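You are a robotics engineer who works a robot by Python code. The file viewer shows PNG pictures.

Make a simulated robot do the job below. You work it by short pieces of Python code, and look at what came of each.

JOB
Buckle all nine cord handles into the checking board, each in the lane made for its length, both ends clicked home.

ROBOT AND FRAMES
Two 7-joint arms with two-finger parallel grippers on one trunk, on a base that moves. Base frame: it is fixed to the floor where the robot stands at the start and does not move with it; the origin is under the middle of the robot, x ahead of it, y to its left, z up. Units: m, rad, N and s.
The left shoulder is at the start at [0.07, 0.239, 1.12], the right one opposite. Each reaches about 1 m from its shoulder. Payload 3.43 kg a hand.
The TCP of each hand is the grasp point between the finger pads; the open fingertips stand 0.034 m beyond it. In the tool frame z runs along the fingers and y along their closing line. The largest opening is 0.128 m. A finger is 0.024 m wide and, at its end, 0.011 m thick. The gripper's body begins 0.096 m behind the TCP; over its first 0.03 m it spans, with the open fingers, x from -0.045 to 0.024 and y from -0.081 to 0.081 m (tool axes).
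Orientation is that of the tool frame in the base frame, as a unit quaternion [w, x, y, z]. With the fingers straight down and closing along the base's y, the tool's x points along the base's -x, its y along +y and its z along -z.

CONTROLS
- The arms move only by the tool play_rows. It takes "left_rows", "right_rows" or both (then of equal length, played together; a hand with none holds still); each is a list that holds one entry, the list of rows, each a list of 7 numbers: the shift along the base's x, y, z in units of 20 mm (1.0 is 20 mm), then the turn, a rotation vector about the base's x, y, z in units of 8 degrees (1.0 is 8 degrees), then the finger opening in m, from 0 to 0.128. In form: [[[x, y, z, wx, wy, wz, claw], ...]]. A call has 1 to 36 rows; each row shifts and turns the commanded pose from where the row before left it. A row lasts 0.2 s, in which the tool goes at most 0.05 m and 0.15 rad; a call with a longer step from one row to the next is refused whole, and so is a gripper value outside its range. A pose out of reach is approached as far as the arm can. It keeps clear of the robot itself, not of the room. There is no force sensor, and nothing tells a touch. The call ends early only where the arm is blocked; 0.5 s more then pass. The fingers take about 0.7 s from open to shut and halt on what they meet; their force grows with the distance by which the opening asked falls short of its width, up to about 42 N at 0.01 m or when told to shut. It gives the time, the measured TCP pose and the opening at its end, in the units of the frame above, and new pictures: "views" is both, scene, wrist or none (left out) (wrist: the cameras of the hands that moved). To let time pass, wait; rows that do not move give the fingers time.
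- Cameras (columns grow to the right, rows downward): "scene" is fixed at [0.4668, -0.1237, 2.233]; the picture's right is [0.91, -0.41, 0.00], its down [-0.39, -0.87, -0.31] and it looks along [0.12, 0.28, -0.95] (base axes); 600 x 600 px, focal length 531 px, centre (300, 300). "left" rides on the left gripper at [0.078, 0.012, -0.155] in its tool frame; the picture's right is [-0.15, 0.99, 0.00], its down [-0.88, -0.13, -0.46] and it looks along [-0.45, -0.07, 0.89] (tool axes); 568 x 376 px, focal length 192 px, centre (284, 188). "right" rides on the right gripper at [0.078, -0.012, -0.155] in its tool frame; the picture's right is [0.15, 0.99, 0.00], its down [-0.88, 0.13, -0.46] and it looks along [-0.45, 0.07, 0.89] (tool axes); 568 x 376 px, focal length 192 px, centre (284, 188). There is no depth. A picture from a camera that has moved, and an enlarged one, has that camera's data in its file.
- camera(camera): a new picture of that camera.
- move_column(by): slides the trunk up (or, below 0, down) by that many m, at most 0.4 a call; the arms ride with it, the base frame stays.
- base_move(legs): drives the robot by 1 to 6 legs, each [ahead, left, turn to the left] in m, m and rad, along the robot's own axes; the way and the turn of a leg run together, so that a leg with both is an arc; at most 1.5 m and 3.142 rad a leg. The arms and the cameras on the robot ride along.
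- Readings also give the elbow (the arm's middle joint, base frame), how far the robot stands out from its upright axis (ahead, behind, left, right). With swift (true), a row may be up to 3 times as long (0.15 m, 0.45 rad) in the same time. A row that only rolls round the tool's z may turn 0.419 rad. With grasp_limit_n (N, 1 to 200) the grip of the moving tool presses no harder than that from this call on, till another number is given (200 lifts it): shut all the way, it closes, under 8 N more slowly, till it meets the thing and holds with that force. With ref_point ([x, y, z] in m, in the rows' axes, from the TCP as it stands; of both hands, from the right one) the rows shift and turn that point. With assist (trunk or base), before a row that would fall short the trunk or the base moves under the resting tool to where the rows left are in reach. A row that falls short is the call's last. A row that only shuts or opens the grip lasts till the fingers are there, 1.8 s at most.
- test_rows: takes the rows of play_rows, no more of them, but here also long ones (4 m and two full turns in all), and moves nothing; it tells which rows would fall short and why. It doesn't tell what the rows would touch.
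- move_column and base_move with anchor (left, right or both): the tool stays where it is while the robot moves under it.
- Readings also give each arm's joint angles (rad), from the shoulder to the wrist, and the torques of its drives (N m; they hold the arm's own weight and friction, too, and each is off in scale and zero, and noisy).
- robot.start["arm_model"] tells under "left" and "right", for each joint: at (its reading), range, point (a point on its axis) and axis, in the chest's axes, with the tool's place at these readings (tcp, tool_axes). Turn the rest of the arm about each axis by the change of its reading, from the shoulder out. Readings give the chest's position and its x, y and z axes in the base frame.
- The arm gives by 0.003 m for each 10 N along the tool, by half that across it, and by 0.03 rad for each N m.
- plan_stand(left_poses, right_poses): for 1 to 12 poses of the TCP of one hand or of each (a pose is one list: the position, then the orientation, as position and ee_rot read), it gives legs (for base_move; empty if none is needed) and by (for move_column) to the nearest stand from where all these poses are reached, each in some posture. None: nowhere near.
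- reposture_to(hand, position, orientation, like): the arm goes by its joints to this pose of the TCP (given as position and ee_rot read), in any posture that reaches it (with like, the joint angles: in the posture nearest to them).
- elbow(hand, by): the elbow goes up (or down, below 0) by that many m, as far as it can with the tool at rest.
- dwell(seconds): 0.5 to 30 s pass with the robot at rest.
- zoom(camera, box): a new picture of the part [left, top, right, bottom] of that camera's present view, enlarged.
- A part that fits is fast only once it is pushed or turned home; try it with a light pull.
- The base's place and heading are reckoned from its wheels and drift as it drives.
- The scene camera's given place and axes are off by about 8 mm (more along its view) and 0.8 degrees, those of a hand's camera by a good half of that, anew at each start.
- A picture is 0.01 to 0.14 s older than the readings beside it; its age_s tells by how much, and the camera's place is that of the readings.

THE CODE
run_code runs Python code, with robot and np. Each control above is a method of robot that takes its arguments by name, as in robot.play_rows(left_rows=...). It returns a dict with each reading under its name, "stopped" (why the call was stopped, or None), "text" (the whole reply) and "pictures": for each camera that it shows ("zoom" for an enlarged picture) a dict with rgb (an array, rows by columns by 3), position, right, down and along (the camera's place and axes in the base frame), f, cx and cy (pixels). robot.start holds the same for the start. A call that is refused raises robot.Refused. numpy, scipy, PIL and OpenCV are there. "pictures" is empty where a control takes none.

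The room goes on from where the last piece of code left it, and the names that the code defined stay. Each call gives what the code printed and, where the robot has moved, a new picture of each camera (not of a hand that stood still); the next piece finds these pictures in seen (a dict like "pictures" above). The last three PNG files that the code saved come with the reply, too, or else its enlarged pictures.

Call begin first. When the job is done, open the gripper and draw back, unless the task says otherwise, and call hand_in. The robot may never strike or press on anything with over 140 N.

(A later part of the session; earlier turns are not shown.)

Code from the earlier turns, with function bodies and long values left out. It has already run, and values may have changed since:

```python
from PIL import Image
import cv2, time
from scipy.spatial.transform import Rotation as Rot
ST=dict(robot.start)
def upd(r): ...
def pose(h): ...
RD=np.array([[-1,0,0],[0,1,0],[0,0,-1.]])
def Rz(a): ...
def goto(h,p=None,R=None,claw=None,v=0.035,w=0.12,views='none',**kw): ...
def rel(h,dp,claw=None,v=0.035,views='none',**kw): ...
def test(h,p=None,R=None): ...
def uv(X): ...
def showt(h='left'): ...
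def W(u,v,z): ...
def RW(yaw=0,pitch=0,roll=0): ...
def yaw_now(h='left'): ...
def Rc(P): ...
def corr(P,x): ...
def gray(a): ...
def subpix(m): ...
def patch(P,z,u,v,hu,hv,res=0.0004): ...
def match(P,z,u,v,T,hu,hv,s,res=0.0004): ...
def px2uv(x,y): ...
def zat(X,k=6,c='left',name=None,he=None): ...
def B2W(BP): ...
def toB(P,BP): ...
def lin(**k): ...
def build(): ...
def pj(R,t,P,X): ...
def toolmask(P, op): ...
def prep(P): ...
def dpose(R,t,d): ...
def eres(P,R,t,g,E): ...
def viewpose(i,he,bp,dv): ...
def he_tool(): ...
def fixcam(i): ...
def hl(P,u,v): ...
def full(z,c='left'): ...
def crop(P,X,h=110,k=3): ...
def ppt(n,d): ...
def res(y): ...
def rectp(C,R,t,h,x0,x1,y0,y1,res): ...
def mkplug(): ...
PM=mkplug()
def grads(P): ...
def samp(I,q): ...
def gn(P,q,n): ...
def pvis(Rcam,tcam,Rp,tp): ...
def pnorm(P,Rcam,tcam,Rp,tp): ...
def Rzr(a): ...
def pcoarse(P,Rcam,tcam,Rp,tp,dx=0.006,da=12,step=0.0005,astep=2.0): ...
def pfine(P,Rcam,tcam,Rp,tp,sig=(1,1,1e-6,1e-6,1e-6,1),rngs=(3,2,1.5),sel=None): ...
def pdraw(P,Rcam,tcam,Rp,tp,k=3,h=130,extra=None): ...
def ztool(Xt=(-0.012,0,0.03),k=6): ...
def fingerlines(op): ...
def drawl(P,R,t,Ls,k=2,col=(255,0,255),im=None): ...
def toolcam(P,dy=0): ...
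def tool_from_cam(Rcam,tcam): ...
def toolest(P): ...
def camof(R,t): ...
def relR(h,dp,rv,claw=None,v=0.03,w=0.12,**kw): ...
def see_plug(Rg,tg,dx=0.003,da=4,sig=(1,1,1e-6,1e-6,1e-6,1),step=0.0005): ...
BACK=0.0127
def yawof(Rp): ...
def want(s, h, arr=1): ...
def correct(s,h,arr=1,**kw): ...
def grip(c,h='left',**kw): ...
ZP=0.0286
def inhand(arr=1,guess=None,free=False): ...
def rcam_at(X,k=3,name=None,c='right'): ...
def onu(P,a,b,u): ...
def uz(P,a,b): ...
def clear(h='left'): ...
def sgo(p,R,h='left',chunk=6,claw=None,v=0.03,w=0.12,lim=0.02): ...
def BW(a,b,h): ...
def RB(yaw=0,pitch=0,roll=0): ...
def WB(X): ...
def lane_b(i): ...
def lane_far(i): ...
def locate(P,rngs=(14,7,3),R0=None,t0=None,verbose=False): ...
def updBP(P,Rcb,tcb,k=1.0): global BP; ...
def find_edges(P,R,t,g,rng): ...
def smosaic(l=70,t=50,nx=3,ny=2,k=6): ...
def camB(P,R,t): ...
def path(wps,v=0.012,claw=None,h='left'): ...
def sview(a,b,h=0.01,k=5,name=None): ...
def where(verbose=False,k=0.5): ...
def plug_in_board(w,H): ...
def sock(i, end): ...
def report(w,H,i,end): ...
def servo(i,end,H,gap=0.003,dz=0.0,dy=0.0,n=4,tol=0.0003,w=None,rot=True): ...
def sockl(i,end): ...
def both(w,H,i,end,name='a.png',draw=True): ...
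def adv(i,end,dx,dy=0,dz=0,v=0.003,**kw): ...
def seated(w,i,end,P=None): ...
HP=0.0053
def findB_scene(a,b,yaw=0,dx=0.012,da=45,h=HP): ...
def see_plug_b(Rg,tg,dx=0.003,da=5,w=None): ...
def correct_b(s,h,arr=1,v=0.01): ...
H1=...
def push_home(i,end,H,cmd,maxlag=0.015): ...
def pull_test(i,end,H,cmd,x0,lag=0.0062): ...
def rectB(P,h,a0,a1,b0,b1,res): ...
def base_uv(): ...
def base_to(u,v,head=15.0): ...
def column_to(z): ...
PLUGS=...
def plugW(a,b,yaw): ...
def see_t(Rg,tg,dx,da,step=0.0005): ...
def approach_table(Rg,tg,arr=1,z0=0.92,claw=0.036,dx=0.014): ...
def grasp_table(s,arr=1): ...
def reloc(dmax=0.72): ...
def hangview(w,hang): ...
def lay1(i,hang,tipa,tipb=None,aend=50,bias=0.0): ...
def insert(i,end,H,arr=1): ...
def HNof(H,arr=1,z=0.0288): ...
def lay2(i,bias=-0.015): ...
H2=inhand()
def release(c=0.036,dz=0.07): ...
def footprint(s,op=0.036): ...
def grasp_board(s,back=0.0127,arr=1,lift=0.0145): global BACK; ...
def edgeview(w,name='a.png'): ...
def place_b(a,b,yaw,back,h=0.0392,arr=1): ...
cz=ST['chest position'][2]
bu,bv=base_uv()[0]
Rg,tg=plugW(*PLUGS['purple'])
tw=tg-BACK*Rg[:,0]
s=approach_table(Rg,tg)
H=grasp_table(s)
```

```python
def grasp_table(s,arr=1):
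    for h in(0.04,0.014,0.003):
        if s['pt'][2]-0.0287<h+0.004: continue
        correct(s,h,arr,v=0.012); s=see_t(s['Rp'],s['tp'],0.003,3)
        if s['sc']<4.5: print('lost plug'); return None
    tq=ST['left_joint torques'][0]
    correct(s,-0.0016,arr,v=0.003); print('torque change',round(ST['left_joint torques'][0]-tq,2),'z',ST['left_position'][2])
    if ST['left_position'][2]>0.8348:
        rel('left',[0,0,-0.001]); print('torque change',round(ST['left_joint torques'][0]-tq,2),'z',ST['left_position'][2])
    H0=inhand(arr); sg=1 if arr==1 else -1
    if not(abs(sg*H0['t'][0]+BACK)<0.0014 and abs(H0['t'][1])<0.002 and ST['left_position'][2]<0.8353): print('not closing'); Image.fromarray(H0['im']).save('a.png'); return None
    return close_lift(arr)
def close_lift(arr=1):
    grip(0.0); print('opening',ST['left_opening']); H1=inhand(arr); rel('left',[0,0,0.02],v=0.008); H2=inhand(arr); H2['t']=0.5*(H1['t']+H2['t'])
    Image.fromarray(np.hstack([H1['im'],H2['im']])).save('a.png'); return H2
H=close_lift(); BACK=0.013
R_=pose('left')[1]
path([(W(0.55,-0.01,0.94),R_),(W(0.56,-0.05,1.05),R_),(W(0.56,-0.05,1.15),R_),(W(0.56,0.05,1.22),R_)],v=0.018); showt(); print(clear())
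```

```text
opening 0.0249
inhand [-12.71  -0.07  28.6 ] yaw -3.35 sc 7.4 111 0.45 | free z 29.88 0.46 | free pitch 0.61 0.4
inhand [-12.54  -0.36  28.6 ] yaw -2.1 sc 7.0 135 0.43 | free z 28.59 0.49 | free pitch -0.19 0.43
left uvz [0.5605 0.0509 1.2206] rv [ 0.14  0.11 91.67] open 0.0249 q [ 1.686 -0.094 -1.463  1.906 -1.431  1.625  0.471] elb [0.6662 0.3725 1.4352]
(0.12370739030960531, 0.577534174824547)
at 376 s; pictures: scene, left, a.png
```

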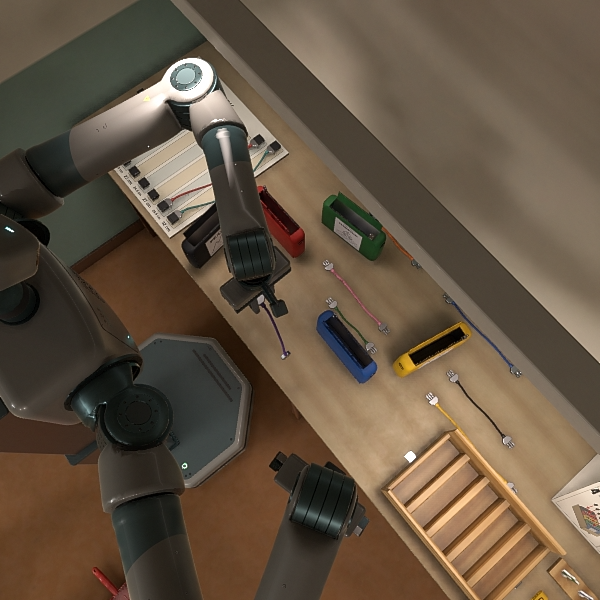

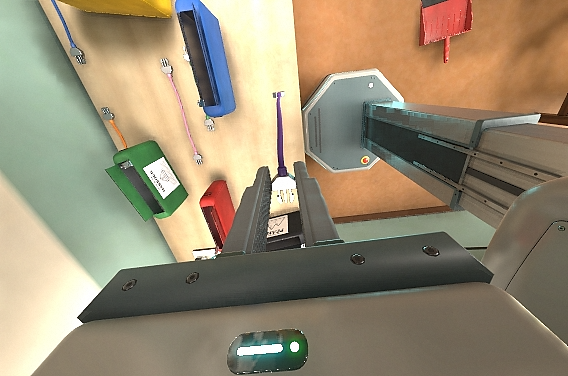

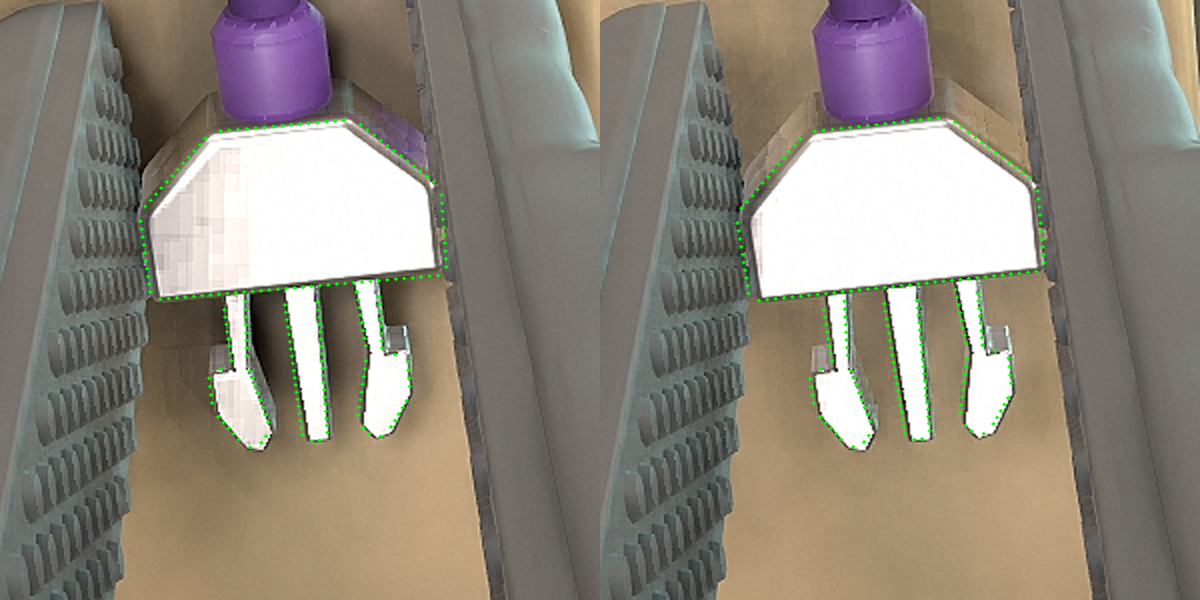

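```python
def prefine(P,Rcam,tcam,Rp,tp):
    I=cv2.GaussianBlur(P['rgb'].astype(np.float32),(0,0),0.5)
    def grid(R,t,xs,ys,h):
        X,Y=np.meshgrid(xs,ys,indexing='ij'); Q=np.stack([X.ravel(),Y.ravel(),np.full(X.size,h)],1)/1000@R.T+t
        return samp(I,pj(Rcam,tcam,P,Q)[0].reshape(*X.shape,2))
    best=[]; As=np.arange(-4,4.01,0.1)
    for a in As:
        G_=grid(Rp@Rz(a),tp,np.arange(-1.8,1.5,0.08),np.arange(-11,11.01,0.25),4.85); best.append((np.diff(G_.mean(1),axis=0)**2).sum())
    R=Rp@Rz(As[int(np.argmax(best))])
    ys=np.arange(-10.5,10.501,0.05); G_=np.concatenate([grid(R,tp,np.arange(x0,x0+2,0.25),ys,2.45).mean(0)[None] for x0 in(3.5,5.5,9.5,11.5,13.5)])
    D=np.minimum(np.linalg.norm(np.diff(G_,axis=1),axis=2),8); D-=D.mean(1,keepdims=True)
    sh=np.arange(-40,41); sc=[(D*np.roll(D[:,::-1],k,1)).sum() for k in sh]; dy=sh[int(np.argmax(sc))]*0.05/2/1000
    return R,tp+R[:,1]*dy
def inhand(arr=1,z=ZP):
    P=ztool((-0.012*(1 if arr==1 else -1),0,0.028)); Rt,tt=he_tool()
    Rg=RD.copy() if arr==1 else RD@Rz(180); tg=np.array([-BACK if arr==1 else BACK,0,z])
    sc,Rp,tp=pcoarse(P,Rt,tt,Rg,tg,dx=0.002,da=3,step=0.0004,astep=1.0); Rp,tp,d,n,e=pfine(P,Rt,tt,Rp,tp)
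    y0=np.degrees(Rot.from_matrix(Rg.T@Rp).as_rotvec())[2]; t0=tp.copy(); Rp,tp=prefine(P,Rt,tt,Rp,tp); yw=np.degrees(Rot.from_matrix(Rg.T@Rp).as_rotvec())[2]
    print('inhand',(tp*1000).round(2),'yaw',round(yw,2),'(edge fit y',round(t0[1]*1000,2),'yaw',round(y0,2),') sc',round(float(sc),1))
    return dict(P=P,R=Rp,t=tp,yaw=yw,im=pdraw(P,Rt,tt,Rp,tp,2,150))
Rt,tt=he_tool()
for HH in(H1,H2,H):
    R,t=prefine(HH['P'],Rt,tt,HH['R'],HH['t']); print(t*1000,np.degrees(Rot.from_matrix(RD.T@R).as_rotvec())[2])
def HNof(H,arr=1,z=0.0288):
    Hn=inhand(arr); Rg=RD.copy() if arr==1 else RD@Rz(180); x=0.5*(H['t'][0]+Hn['t'][0])
    return dict(R=Rg@Rz(Hn['yaw']),t=np.array([x-(0.078-x)/0.183*(z-ZP),Hn['t'][1],z]))
HH=inhand(); Image.fromarray(HH['im']).save('a.png')
path([(W(0.56,0.16,1.235),R_)],v=0.015); column_to(1.455); showt(); print(clear())
ok=sgo(W(0.56,0.30,1.315),RW(90),v=0.015,chunk=3) and sgo(W(0.58,0.64,1.315),RW(90),v=0.015,chunk=5); showt()
```

```text
[-12.0572  -0.0301  28.6   ] -0.9639353401707853
[-12.8909   0.1798  28.6   ] 0.6288675734589015
[-12.6262  -0.1409  28.6   ] -1.9006696925973867
inhand [-12.75  -0.15  28.6 ] yaw -1.74 (edge fit y 0.1 yaw -1.94 ) sc 7.3
left uvz [0.56   0.1618 1.307 ] rv [ 0.14  0.11 91.67] open 0.0249 q [ 1.689  0.155 -1.417  2.166 -1.377  1.646  0.489] elb [0.6753 0.4796 1.5122]
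(0.04524417739958764, 0.470447542450726)
left uvz [0.5782 0.6426 1.3143] rv [ 0.11 -0.14 90.11] open 0.0249 q [ 1.511  1.44  -1.197  2.267 -1.374  1.817 -0.716] elb [0.3394 0.8652 1.4616]
at 397 s; pictures: scene, right, left, a.png
```

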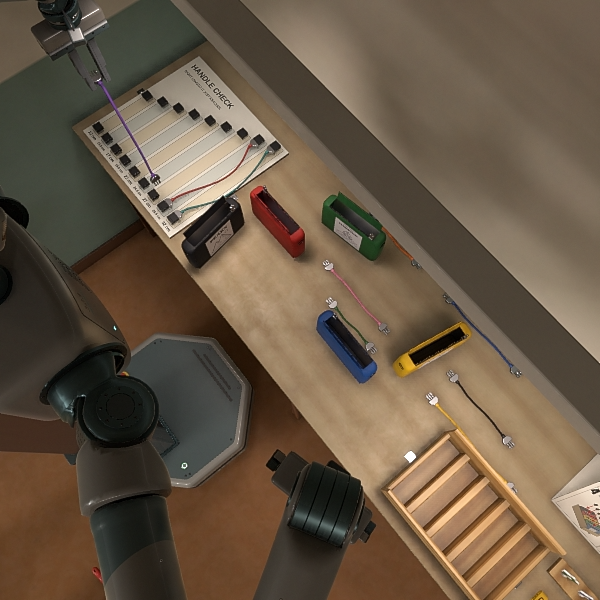

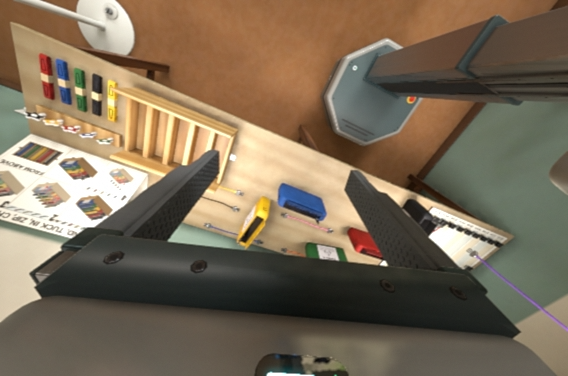

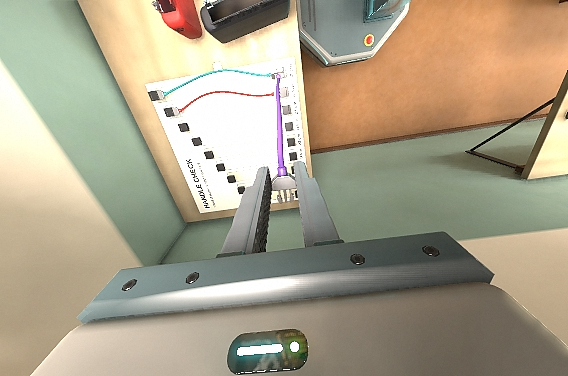

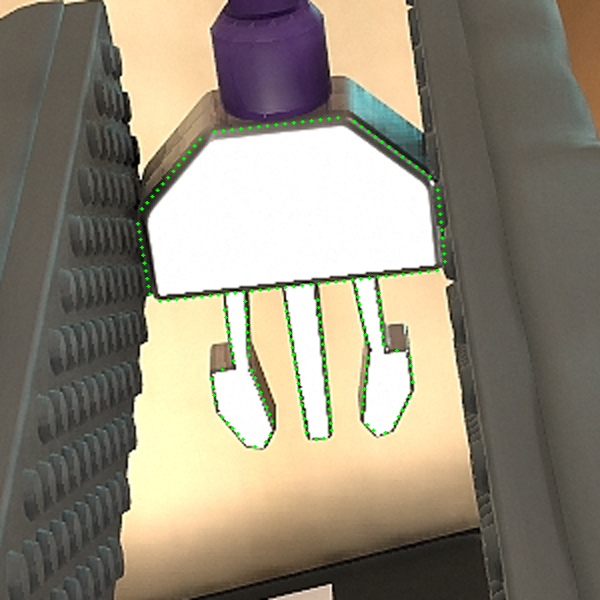

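```python
def lay1(i,tipa=None,tipb=None,aend=50,dR=0.009):
    hang=lane_far(i)+0.025; b=lane_b(i) if tipb is None else tipb; tipa=lane_far(i)-0.014 if tipa is None else tipa
    path([(BW(tipa-0.04,b,hang+0.012),RB(180))],v=0.008); upd(robot.dwell(seconds=0.8))
    R0=np.hypot(hang,0.04); wps=[(BW(tipa-0.04,b,hang-0.001),RB(180))]; a0=np.degrees(np.arctan2(0.04,hang))
    for k,an in enumerate(np.radians(np.linspace(a0+6,aend,6))):
        Rr=R0-dR*min(1,(k+1)/3); wps.append((BW(tipa-Rr*np.sin(an),b,Rr*np.cos(an)),RB(180)))
    path(wps,v=0.01)
def tohang(i):
    hang=lane_far(i)+0.025; h=max(hang+0.045,0.0)
    ok=sgo(BW(lane_far(i)-0.054,lane_b(i),h),RB(180),v=0.012,w=0.08); upd(robot.dwell(seconds=1.5)); return ok,hang
column_to(1.34)
ok=sgo(BW(0.12,-0.09,0.385),RB(135),v=0.015,w=0.08); ok,hang=tohang(6); showt()
w=reloc(); P,z=hangview(w,hang); __import__('shutil').copy('a.png','b.png')
lay1(6); z=sview(0.22,-0.1,0.02,5,'a.png')
```

```text
left uvz [0.8276 0.6226 1.1894] rv [   0.58    0.29 -179.71] open 0.0249 q [ 1.559  0.939 -1.319  1.513 -1.599  1.808  0.576] elb [0.5307 0.772  1.3472]
locate n 366 med 0.1 out 0.06 d [-0.5 -0.8 -0.7] [-0.13  0.02 -0.08]
BP [0.5738 0.7207 0.0067 0.8119]
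expected [ 0.2904 -0.0989  0.0756]
at 424 s; pictures: scene, right, left, b.png, a.png
```

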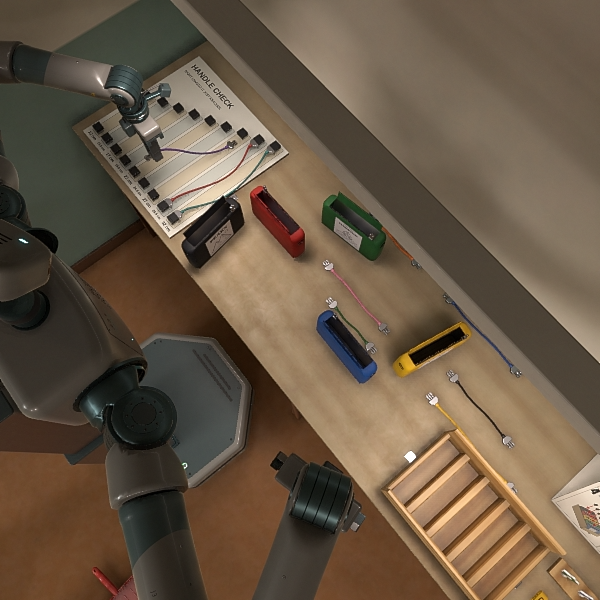

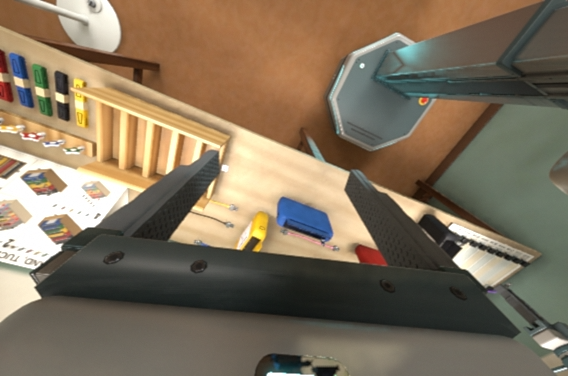

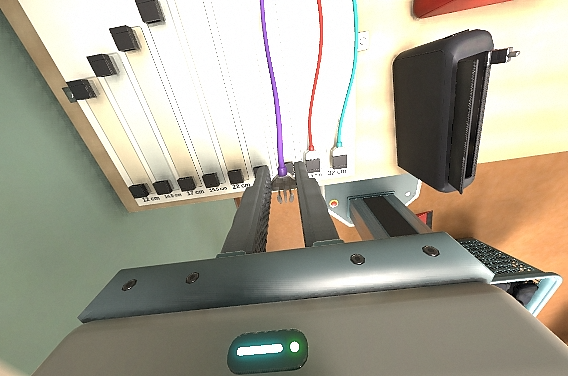

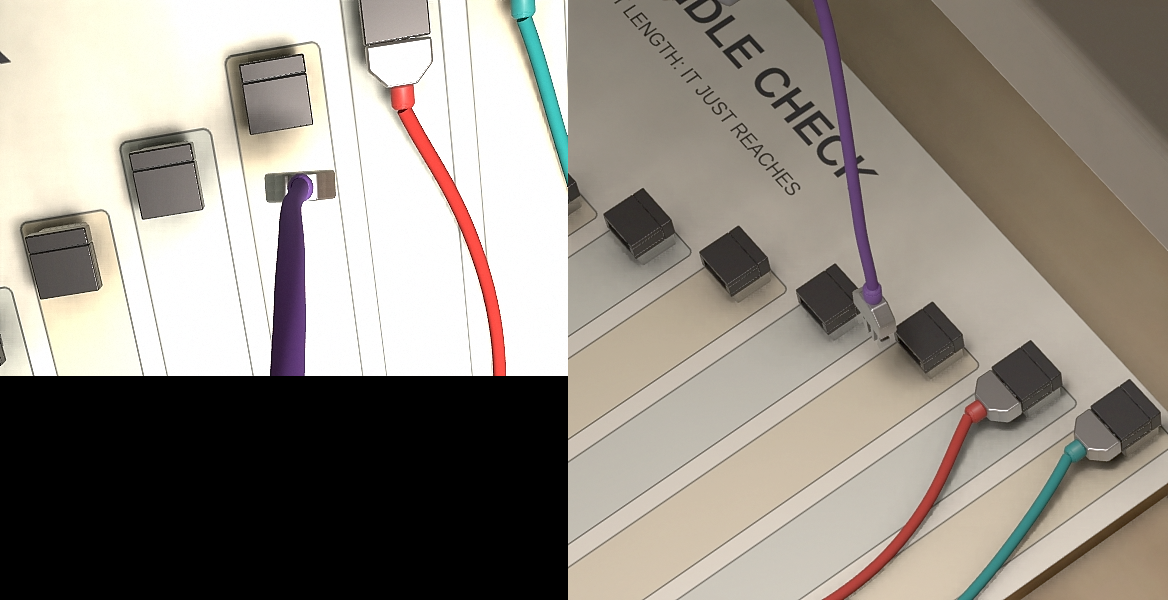

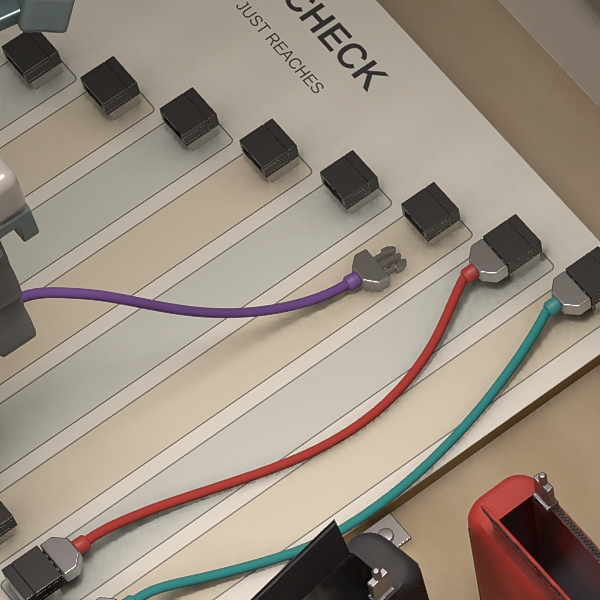

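```python
def lay2(i,side=1,db=0.02,dyaw=20):
    b=lane_b(i); h0=WB(pose('left')[0])[2]
    path([(BW(0.038,b+side*db,max(0.8*h0,0.1)),RB(180+side*dyaw)),(BW(0.038,b+side*db,0.09),RB(180+side*dyaw)),(BW(0.038,b,0.072),RB(180)),(BW(0.038,b,0.054),RB(180))],v=0.012)
lay2(6); showt(); z=sview(0.16,-0.1,0.01,3.5,'b.png')
HN=HNof(H); ok=insert(6,0,HN); print(ok)
```

```text
left uvz [0.614  0.6209 0.8655] rv [   0.33   -0.22 -179.6 ] open 0.0249 q [ 0.997  1.237 -1.587  2.028 -2.012  1.161  0.894] elb [0.3946 0.8398 1.2471]
inhand [-12.85  -0.12  28.6 ] yaw -1.94 (edge fit y -0.15 yaw -2.24 ) sc 7.3
face [-25.38  -0.36   6.95] tip [-8.39 -0.92  6.91] rot [ 0.23  0.14 -1.91] n 330 0.09
face [-23.97  -0.5    0.23] tip [-6.97 -0.47  0.14] rot [-0.16  0.33  0.12] n 325 0.08
face [-23.97  -0.5    0.23] tip [-6.97 -0.47  0.14] rot [-0.16  0.33  0.12] n 325 0.08
face [-19.73   0.36   0.17] tip [-2.73  0.39  0.09] rot [-0.07  0.28  0.1 ] n 321 0.09
face [-19.24   0.18   0.08] tip [-2.24  0.21  0.01] rot [-0.05  0.24  0.1 ] n 316 0.1
face [-19.24   0.18   0.08] tip [-2.24  0.21  0.01] rot [-0.05  0.24  0.1 ] n 316 0.1
face [-14.07  -0.72  -0.29] tip [ 2.93 -0.69 -0.41] rot [-0.03  0.4   0.12] n 316 0.1
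cmd -1.4 [2.0, 1.21] face [-6.6   0.18 -0.04] tip [10.4   0.22 -0.36] rot [-0.02  1.09  0.12] n 319 0.09
cmd 2.6 [3.11, 1.72] face [-5.52  0.22  0.1 ] tip [11.47  0.24 -0.34] rot [-0.04  1.48  0.06] n 330 0.11
cmd 5.6 [2.93, 1.76] face [-1.16  0.2   0.09] tip [15.83  0.22 -0.35] rot [0.01 1.51 0.05] n 327 0.13
cmd 8.6 [3.94, 2.2] face [-1.13  0.2   0.12] tip [15.86  0.21 -0.37] rot [-0.06  1.65  0.02] n 331 0.16
pull [-1.28, -0.82] face [-1.06  0.15 -0.18] tip [15.94  0.18 -0.2 ] rot [0.02 0.07 0.12] n 317 0.12
HOLDS
True
at 436 s; pictures: scene, left, b.png, a.png
```

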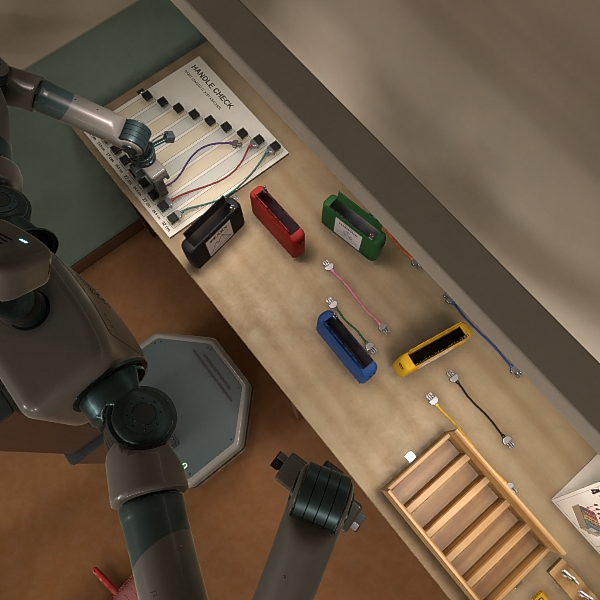

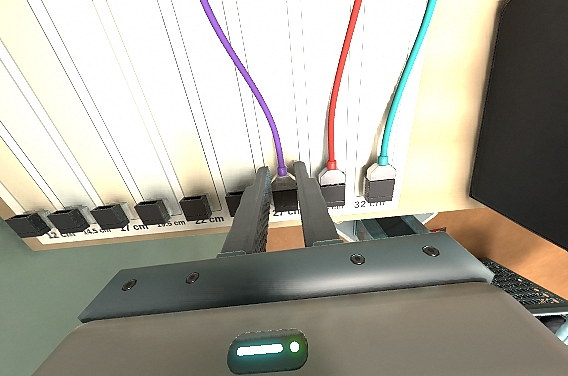

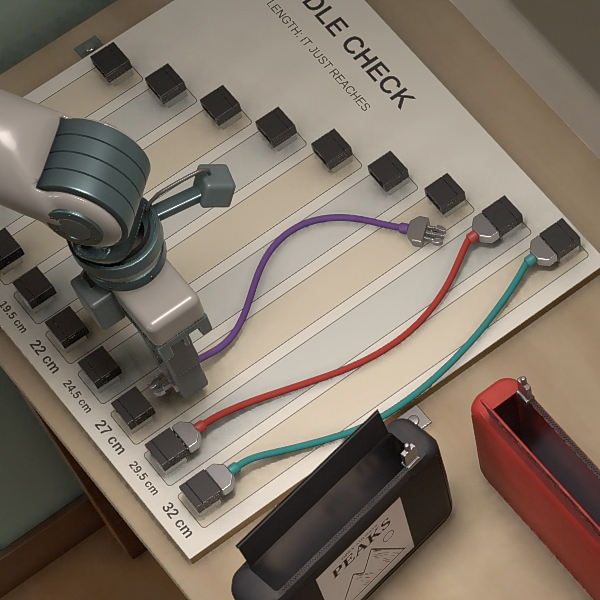

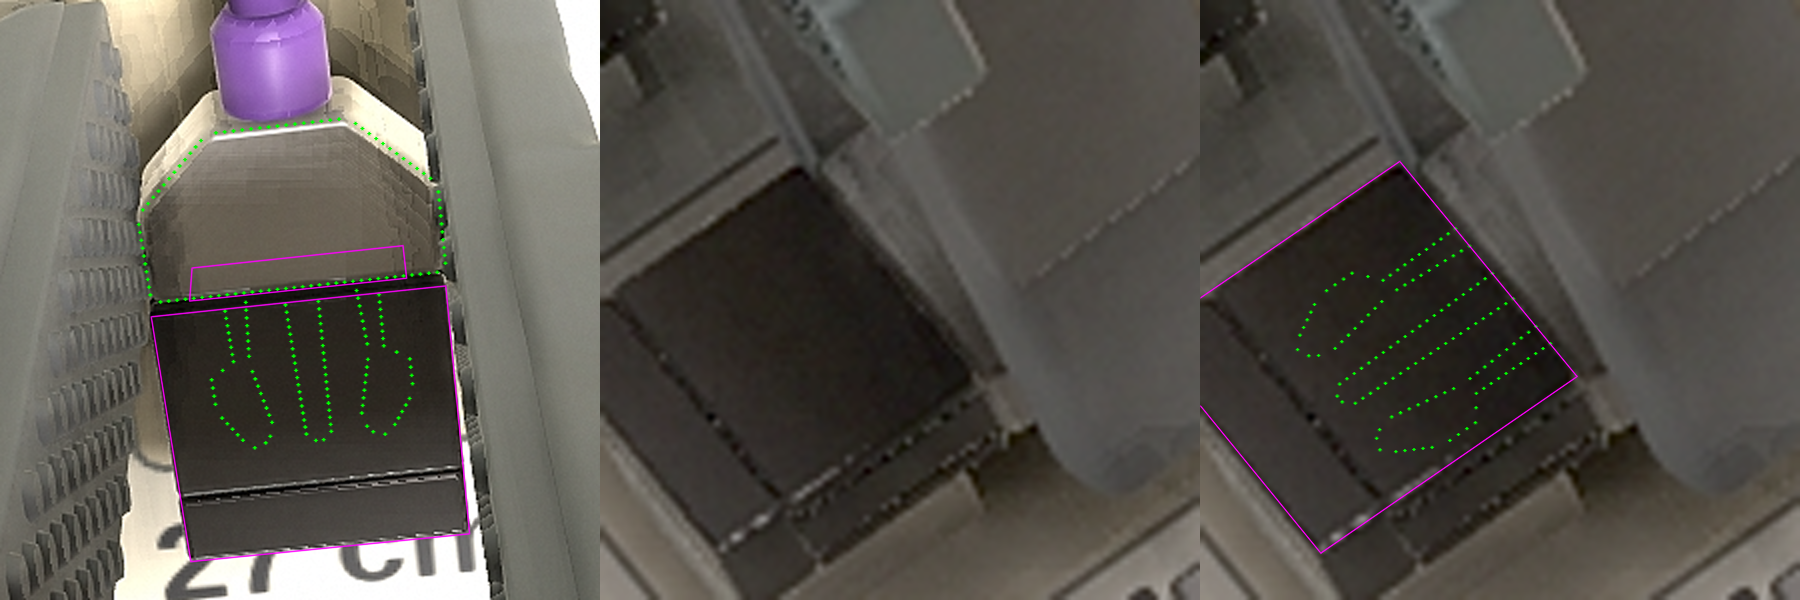

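```python
pull_test.__defaults__=(0.0075,)
ok,w=pull_test(6,0,HN,-0.0011,-0.0011); release()
def hoverB(i,arr=2,a=None,b=None,yaw=0,dx=0.02,da=60):
    Rp,tp,im=findB_scene(lane_far(i)-0.03 if a is None else a,lane_b(i) if b is None else b,yaw,dx=dx,da=da); Image.fromarray(im).save('c.png')
    yb=np.degrees(yawof(Rp))+(180 if arr==2 else 0); tw=tp-BACK*Rp[:,0]
    ok=sgo(BW(tw[0],tw[1],0.125),RB(yb)) and sgo(BW(tw[0],tw[1],0.085),RB(yb)); showt()
    s=see_plug_b(Rp,tp); Image.fromarray(footprint(s)).save('b.png'); return s
s=hoverB(6)
```

```text
pull [-2.13, -1.46] face [-1.12  0.13 -0.33] tip [15.88  0.16 -0.18] rot [ 0.01 -0.49  0.11] n 313 0.11
HOLDS
scene plug [ 0.2862 -0.1136  0.0053] -52.0 7.9
left uvz [0.8557 0.6192 0.8972] rv [  0.12  -0.16 128.38] open 0.0358 q [ 1.234  0.82  -1.55   1.267 -1.73   1.286 -0.433] elb [0.5498 0.7378 1.2341]
plug [ 0.2866 -0.1126  0.0053] -53.6 sc 7.6 173 0.41 in tool [11.9  0.7 80.4]
at 444 s; pictures: scene, left, c.png, b.png
```

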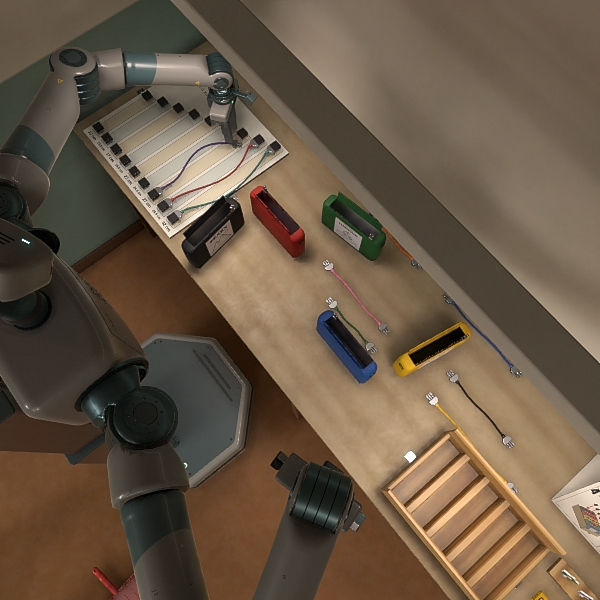

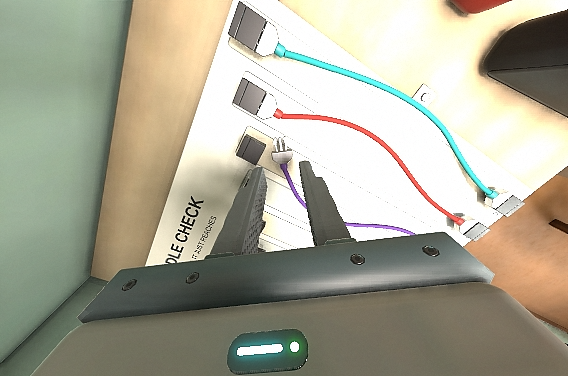

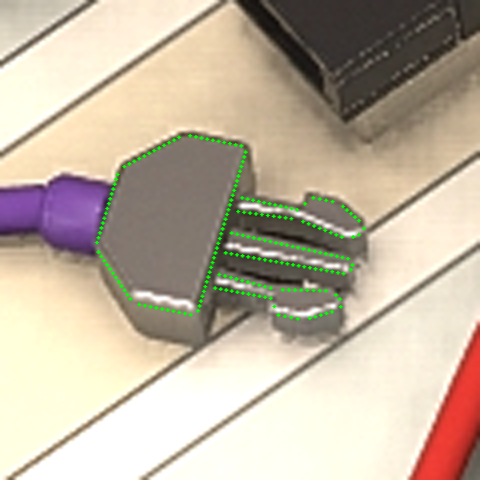

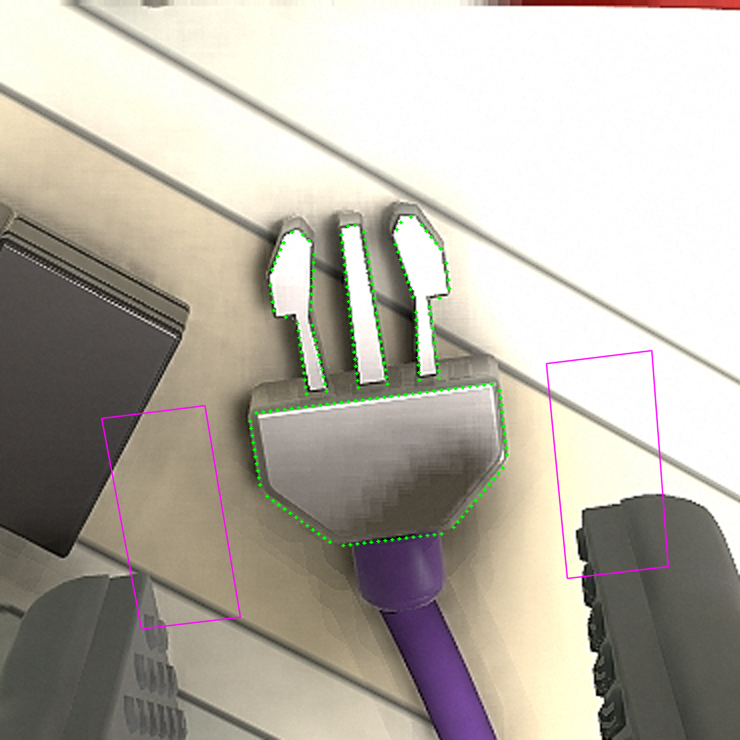

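```python
DONE={7,8}
def fclear(Rp,tp,back,op,th=0.014,lat=0.0):
    P_=[]
    for sg in(1,-1):
        for x in np.linspace(-back-0.0125,-back+0.0125,11):
            for y in np.linspace(op/2,op/2+th,6): P_.append(tp+Rp@[x,sg*y+lat,0])
    P_=np.array(P_); best=1
    for i in range(9):
        for a0,a1 in((lane_far(i)-(0.026 if i in DONE else 0),lane_far(i)+0.0255),(-0.0255,0.026 if i in DONE else 0)):
            d=np.hypot(np.maximum(np.maximum(a0-P_[:,0],P_[:,0]-a1),0),np.maximum(abs(P_[:,1]-lane_b(i))-0.0128,0)).min(); best=min(best,d)
    return round(best*1000,1)
for back,op in[(0.013,0.036),(0.013,0.031),(0.028,0.018),(0.028,0.022),(0.03,0.018)]: print(back,op,fclear(s['Rp'],s['tp'],back,op))
def collar_move(s,a,b,yaw,arr=2,back=0.0285,op=0.018):
    global BACK
    B0=BACK; BACK=back
    try:
        grip(op)
        correct_b(s,0.03,arr); w=where(); s2=dict(s,R=w['R'],t=w['t']); correct_b(s2,0.012,arr); w=where(); s2=dict(s,R=w['R'],t=w['t'])
        correct_b(s2,0.0008,arr,v=0.005); w=where(); print('plug in tool',(w['R'].T@(s['tp']-w['t'])*1000).round(1))
        grip(0.0,grasp_limit_n=12); print('opening',ST['left_opening']); rel('left',[0,0,0.0015],v=0.003)
        place_b(a,b,yaw,back,h=0.0365,arr=arr); rel('left',[0,0,-0.0012],v=0.003); grip(op,grasp_limit_n=200); rel('left',[0,0,0.045],v=0.012); grip(0.036)
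    finally: BACK=B0
    s=see_plug_b(Rz(yaw),np.array([a,b,HP]),0.007,20); Image.fromarray(footprint(s)).save('b.png'); print('finger clearance',fclear(s['Rp'],s['tp'],0.013,0.036)); return s
```

```text
0.013 0.036 0.0
0.013 0.031 0.0
0.028 0.018 3.8
0.028 0.022 2.4
0.03 0.018 3.2
at 444 s; pictures: none, as the robot has not moved
```

```python
s=collar_move(s,lane_far(6)-0.028,lane_b(6),-5); showt()
```

```text
plug in tool [28.8 -0.7 29.6]
opening 0.0078
plug [ 0.2841 -0.104   0.0053] -24.3 sc 2.6 81 0.36 in tool [35.9  3.  76.1]
finger clearance 4.9
left uvz [0.8234 0.6241 0.8931] rv [  0.52  -0.07 175.21] open 0.036 q [ 1.183  0.887 -1.508  1.381 -1.768  1.293  0.433] elb [0.5295 0.7541 1.2319]
at 455 s; pictures: scene, left, b.png
```

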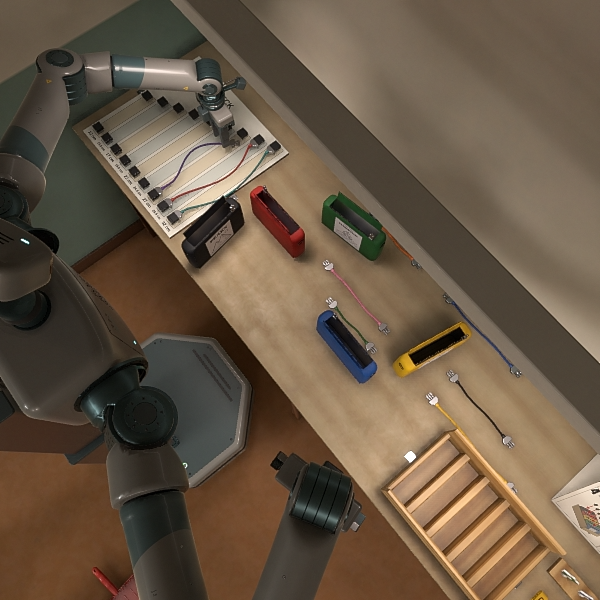

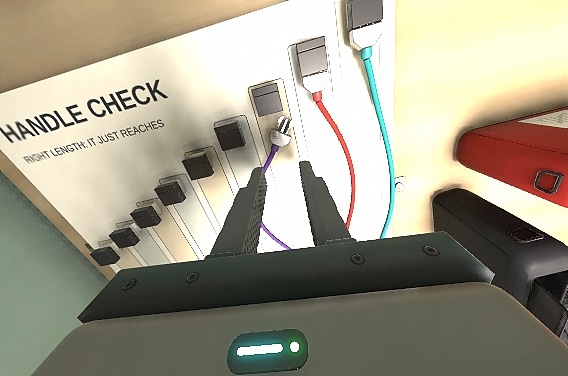

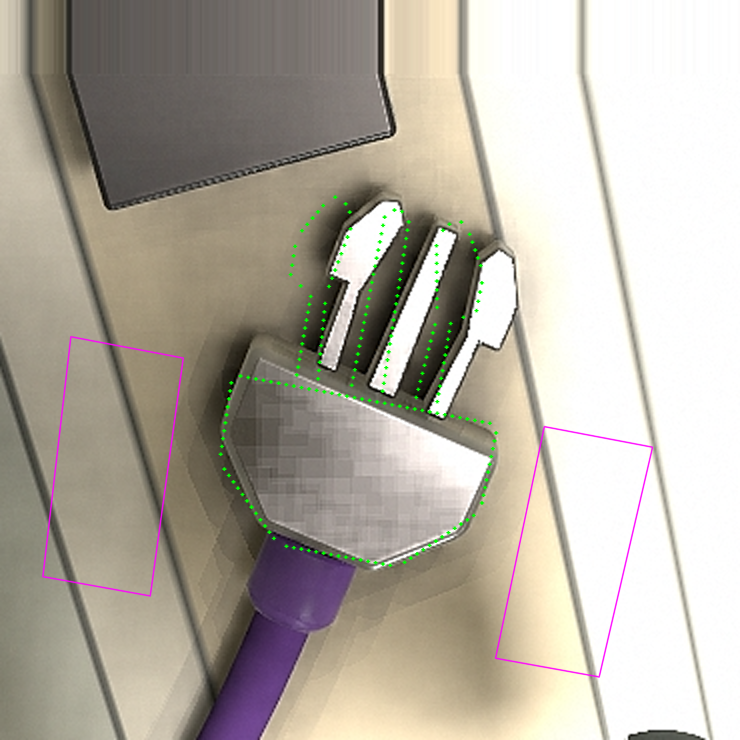

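```python
s=see_plug_b(Rz(-37),np.array([0.285,-0.106,HP]),0.005,10,w=s['w']); Image.fromarray(footprint(s,0.032)).save('b.png')
for op in(0.036,0.033,0.031): print(op,fclear(s['Rp'],s['tp'],0.013,op))
```

```text
plug [ 0.2832 -0.1047  0.0053] -36.7 sc 7.9 139 0.36 in tool [35.1  3.8 76.1]
0.036 1.1
0.033 2.6
0.031 3.6
at 455 s; pictures: b.png
```

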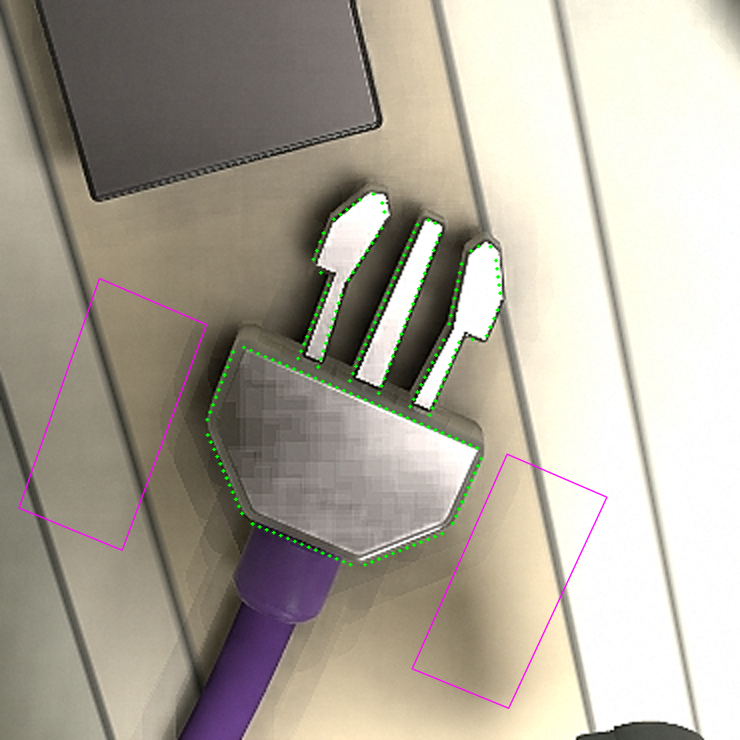

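```python
grip(0.032)
H=grasp_board(s,back=0.013,arr=2)
if H is not None:
    __import__('shutil').copy('a.png','b.png')
    HN=HNof(H,arr=2,z=H['z']); ok=insert(6,1,HN); print(ok)
```

```text
poor locate 113 0.11406343210555514
plug [ 0.2834 -0.1049  0.0053] -37.4 sc 7.1 183 0.56 in tool [12.5  1.  58.8]
poor locate 106 0.14223171225837605
plug [ 0.2832 -0.1049  0.0053] -37.4 sc 7.7 176 0.59 in tool [13.1  0.1 43.2]
poor locate 102 0.1881299493859287
plug [ 0.2832 -0.105   0.0053] -37.3 sc 7.2 175 0.62 in tool [12.9  0.1 32. ]
poor locate 103 0.2442341889972941
plug [ 0.2833 -0.1051  0.0053] -36.6 sc 7.5 167 0.56 in tool [13.3  0.2 29. ]
poor locate 100 0.2628003337930115
opening 0.0247 plug z in tool 29.09
inhand [13.17 -0.04 28.6 ] yaw -0.54 (edge fit y 0.06 yaw -0.14 ) sc 6.9
inhand [13.19  0.   28.6 ] yaw -0.62 (edge fit y 0.1 yaw -1.02 ) sc 6.1
inhand [13.2   0.01 28.6 ] yaw -0.58 (edge fit y 0.18 yaw -0.58 ) sc 6.1
poor locate 109 0.1714545158324009
face [-24.57  -5.27  -1.38] tip [-11.18 -15.75  -1.3 ] rot [  0.12  -0.3  -38.05] n 109 0.17
face [-23.8    0.71   0.74] tip [-6.8   0.59  0.78] rot [ 0.09 -0.12 -0.41] n 209 0.2
face [-23.8    0.71   0.74] tip [-6.8   0.59  0.78] rot [ 0.09 -0.12 -0.41] n 209 0.2
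face [-20.45  -0.69  -0.33] tip [-3.45 -0.61 -0.34] rot [0.07 0.04 0.24] n 202 0.21
face [-19.4    0.31   0.49] tip [-2.4   0.41  0.51] rot [ 0.11 -0.06  0.33] n 204 0.2
face [-19.     0.53   0.67] tip [-2.    0.63  0.69] rot [ 0.14 -0.08  0.35] n 202 0.19
face [-19.68  -0.22  -0.56] tip [-2.68 -0.12 -0.54] rot [ 0.12 -0.05  0.32] n 208 0.21
face [-19.76  -0.13  -1.06] tip [-2.76 -0.04 -1.05] rot [ 0.12 -0.05  0.32] n 209 0.2
face [-19.54   0.11   0.21] tip [-2.54  0.2   0.23] rot [ 0.13 -0.08  0.31] n 211 0.2
face [-19.54   0.11   0.21] tip [-2.54  0.2   0.23] rot [ 0.13 -0.08  0.31] n 211 0.2
face [-14.69  -0.12   0.13] tip [ 2.31 -0.02  0.1 ] rot [0.12 0.1  0.32] n 192 0.2
poor locate 177 0.25897512879194196
cmd -1.7 [-0.98, -2.44] face [-6.53  0.38  0.17] tip [10.47  0.46  0.  ] rot [0.15 0.58 0.26] n 177 0.26
poor locate 170 0.2601231584708739
cmd 2.3 [-1.51, -3.43] face [-2.3   0.38  0.15] tip [14.7   0.49 -0.05] rot [0.25 0.7  0.35] n 170 0.26
poor locate 167 0.2795185699316063
cmd 5.3 [-1.45, -3.19] face [-0.68  0.37  0.25] tip [16.31  0.48  0.02] rot [0.2  0.79 0.38] n 167 0.28
poor locate 166 0.2704523675879075
cmd 8.3 [-1.87, -4.19] face [-0.52  0.38  0.3 ] tip [16.47  0.48 -0.01] rot [0.21 1.03 0.31] n 166 0.27
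pull [1.79, 2.16] face [-2.04  0.15 -0.17] tip [14.96  0.26  0.05] rot [ 0.18 -0.75  0.34] n 160 0.23
SLID
False
at 474 s; pictures: scene, left, b.png, a.png
```

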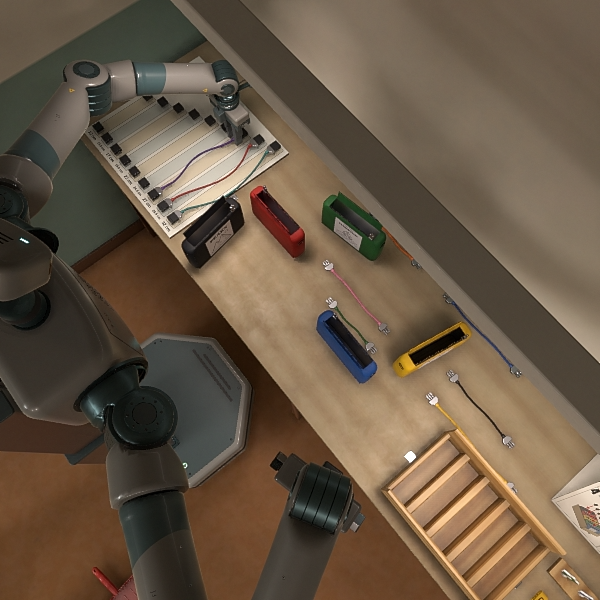

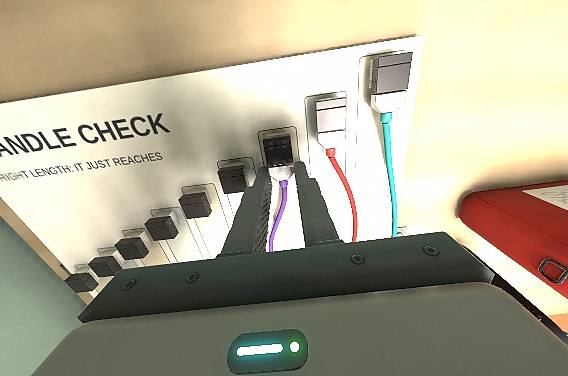

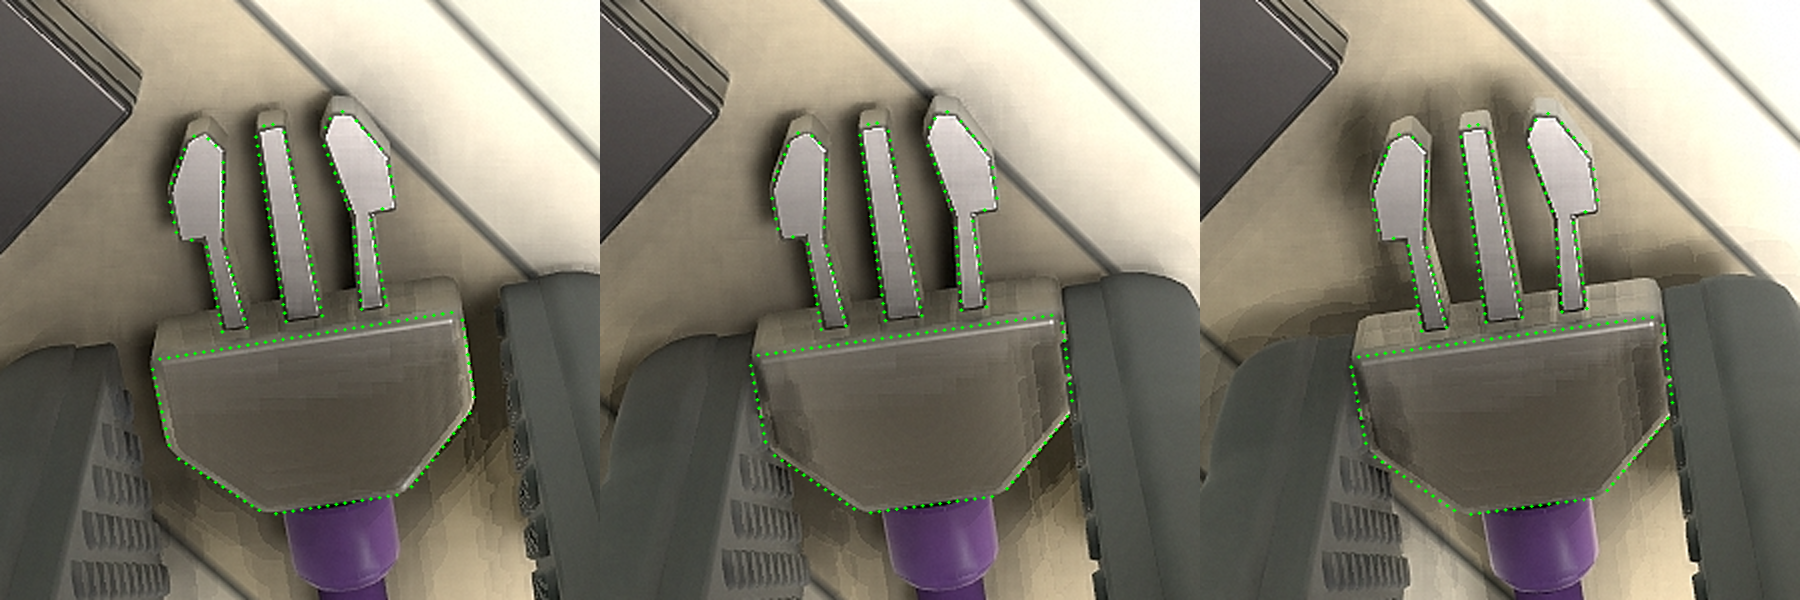

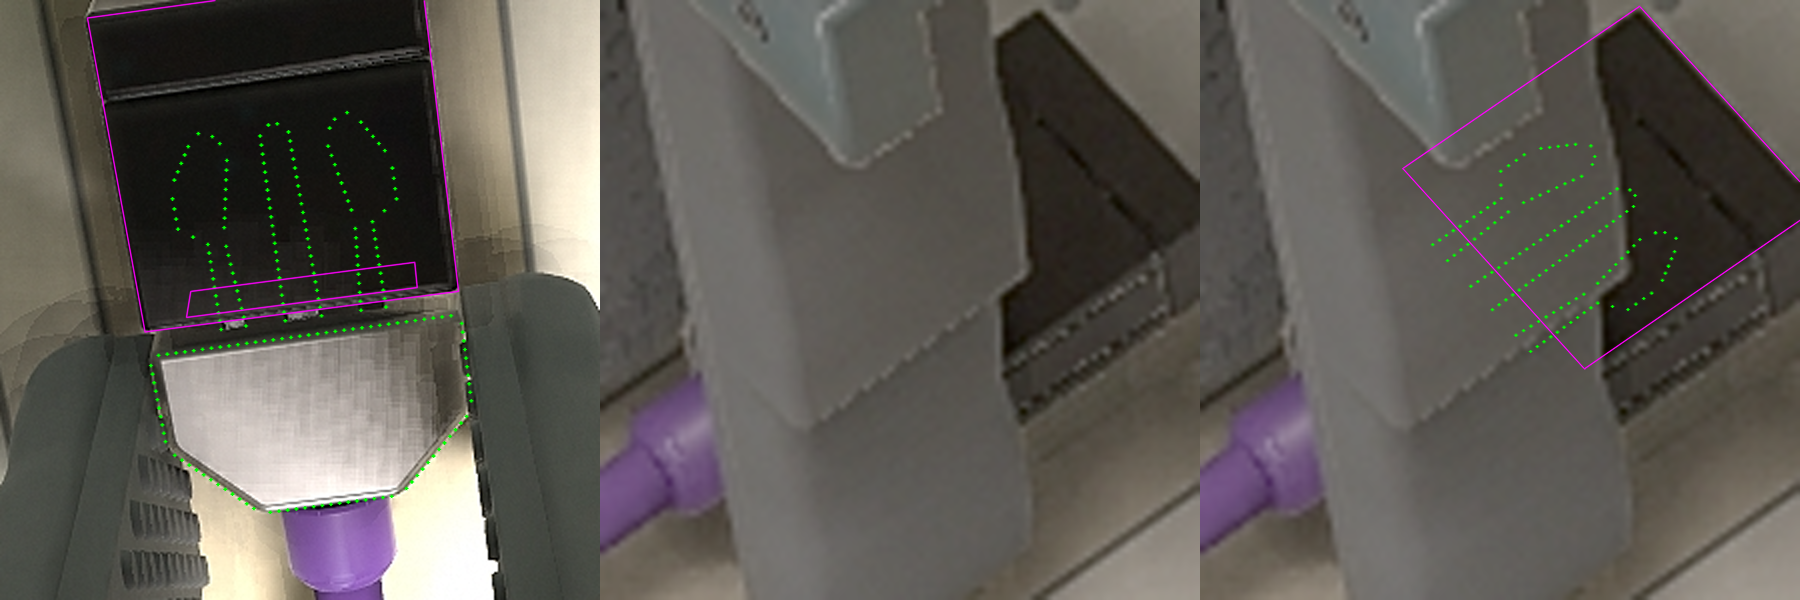

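```python
def seam(arr):
    P=ztool((0.013*(-1 if arr==1 else 1),0,0.024)); return cv2.resize(P['rgb'][128:248,174:394],None,fx=2.5,fy=2.5,interpolation=cv2.INTER_CUBIC)
def gam(a,g_=0.6): return np.clip(255*(a/255.)**g_,0,255).astype(np.uint8)
ims=[]; cmd=-0.0005
w=where(); report(w,HN,6,1); ims.append(seam(2))
for dx in(0.006,0.005,-0.011,-0.005,-0.003):
    adv(6,1,dx,v=0.004); cmd+=dx; w=where(); print('cmd',round(cmd*1000,1),ST['left_joint torques'][4:6],end=' '); report(w,HN,6,1); ims.append(seam(2))
adv(6,1,-0.001-cmd,v=0.004)
Image.fromarray(gam(np.vstack([np.hstack(ims[:3]),np.hstack(ims[3:])]))).save('a.png')
```

```text
face [-2.35  0.08  0.07] tip [14.65  0.19  0.11] rot [ 0.12 -0.11  0.39] n 165 0.23
poor locate 165 0.26509296844036495
cmd 5.5 [-1.48, -3.74] face [-0.93  0.15  0.17] tip [16.07  0.24 -0.09] rot [0.16 0.88 0.31] n 165 0.27
poor locate 164 0.31504399410655276
cmd 10.5 [-2.48, -5.73] face [-0.13  0.21 -0.01] tip [16.86  0.31 -0.44] rot [-0.05  1.46  0.33] n 164 0.32
poor locate 171 0.3022620221004432
cmd -0.5 [-0.23, -1.33] face [-0.11  0.2  -0.33] tip [16.88  0.31 -0.45] rot [0.1  0.43 0.34] n 171 0.3
poor locate 167 0.2781598265855933
cmd -5.5 [1.41, 1.37] face [-0.29  0.16 -0.42] tip [16.71  0.29 -0.3 ] rot [ 0.09 -0.4   0.44] n 167 0.28
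poor locate 165 0.25501199283795795
cmd -8.5 [1.65, 2.15] face [-2.5  -0.17 -0.26] tip [14.5  -0.07 -0.03] rot [-0.08 -0.79  0.34] n 165 0.26
at 478 s; pictures: scene, a.png
```

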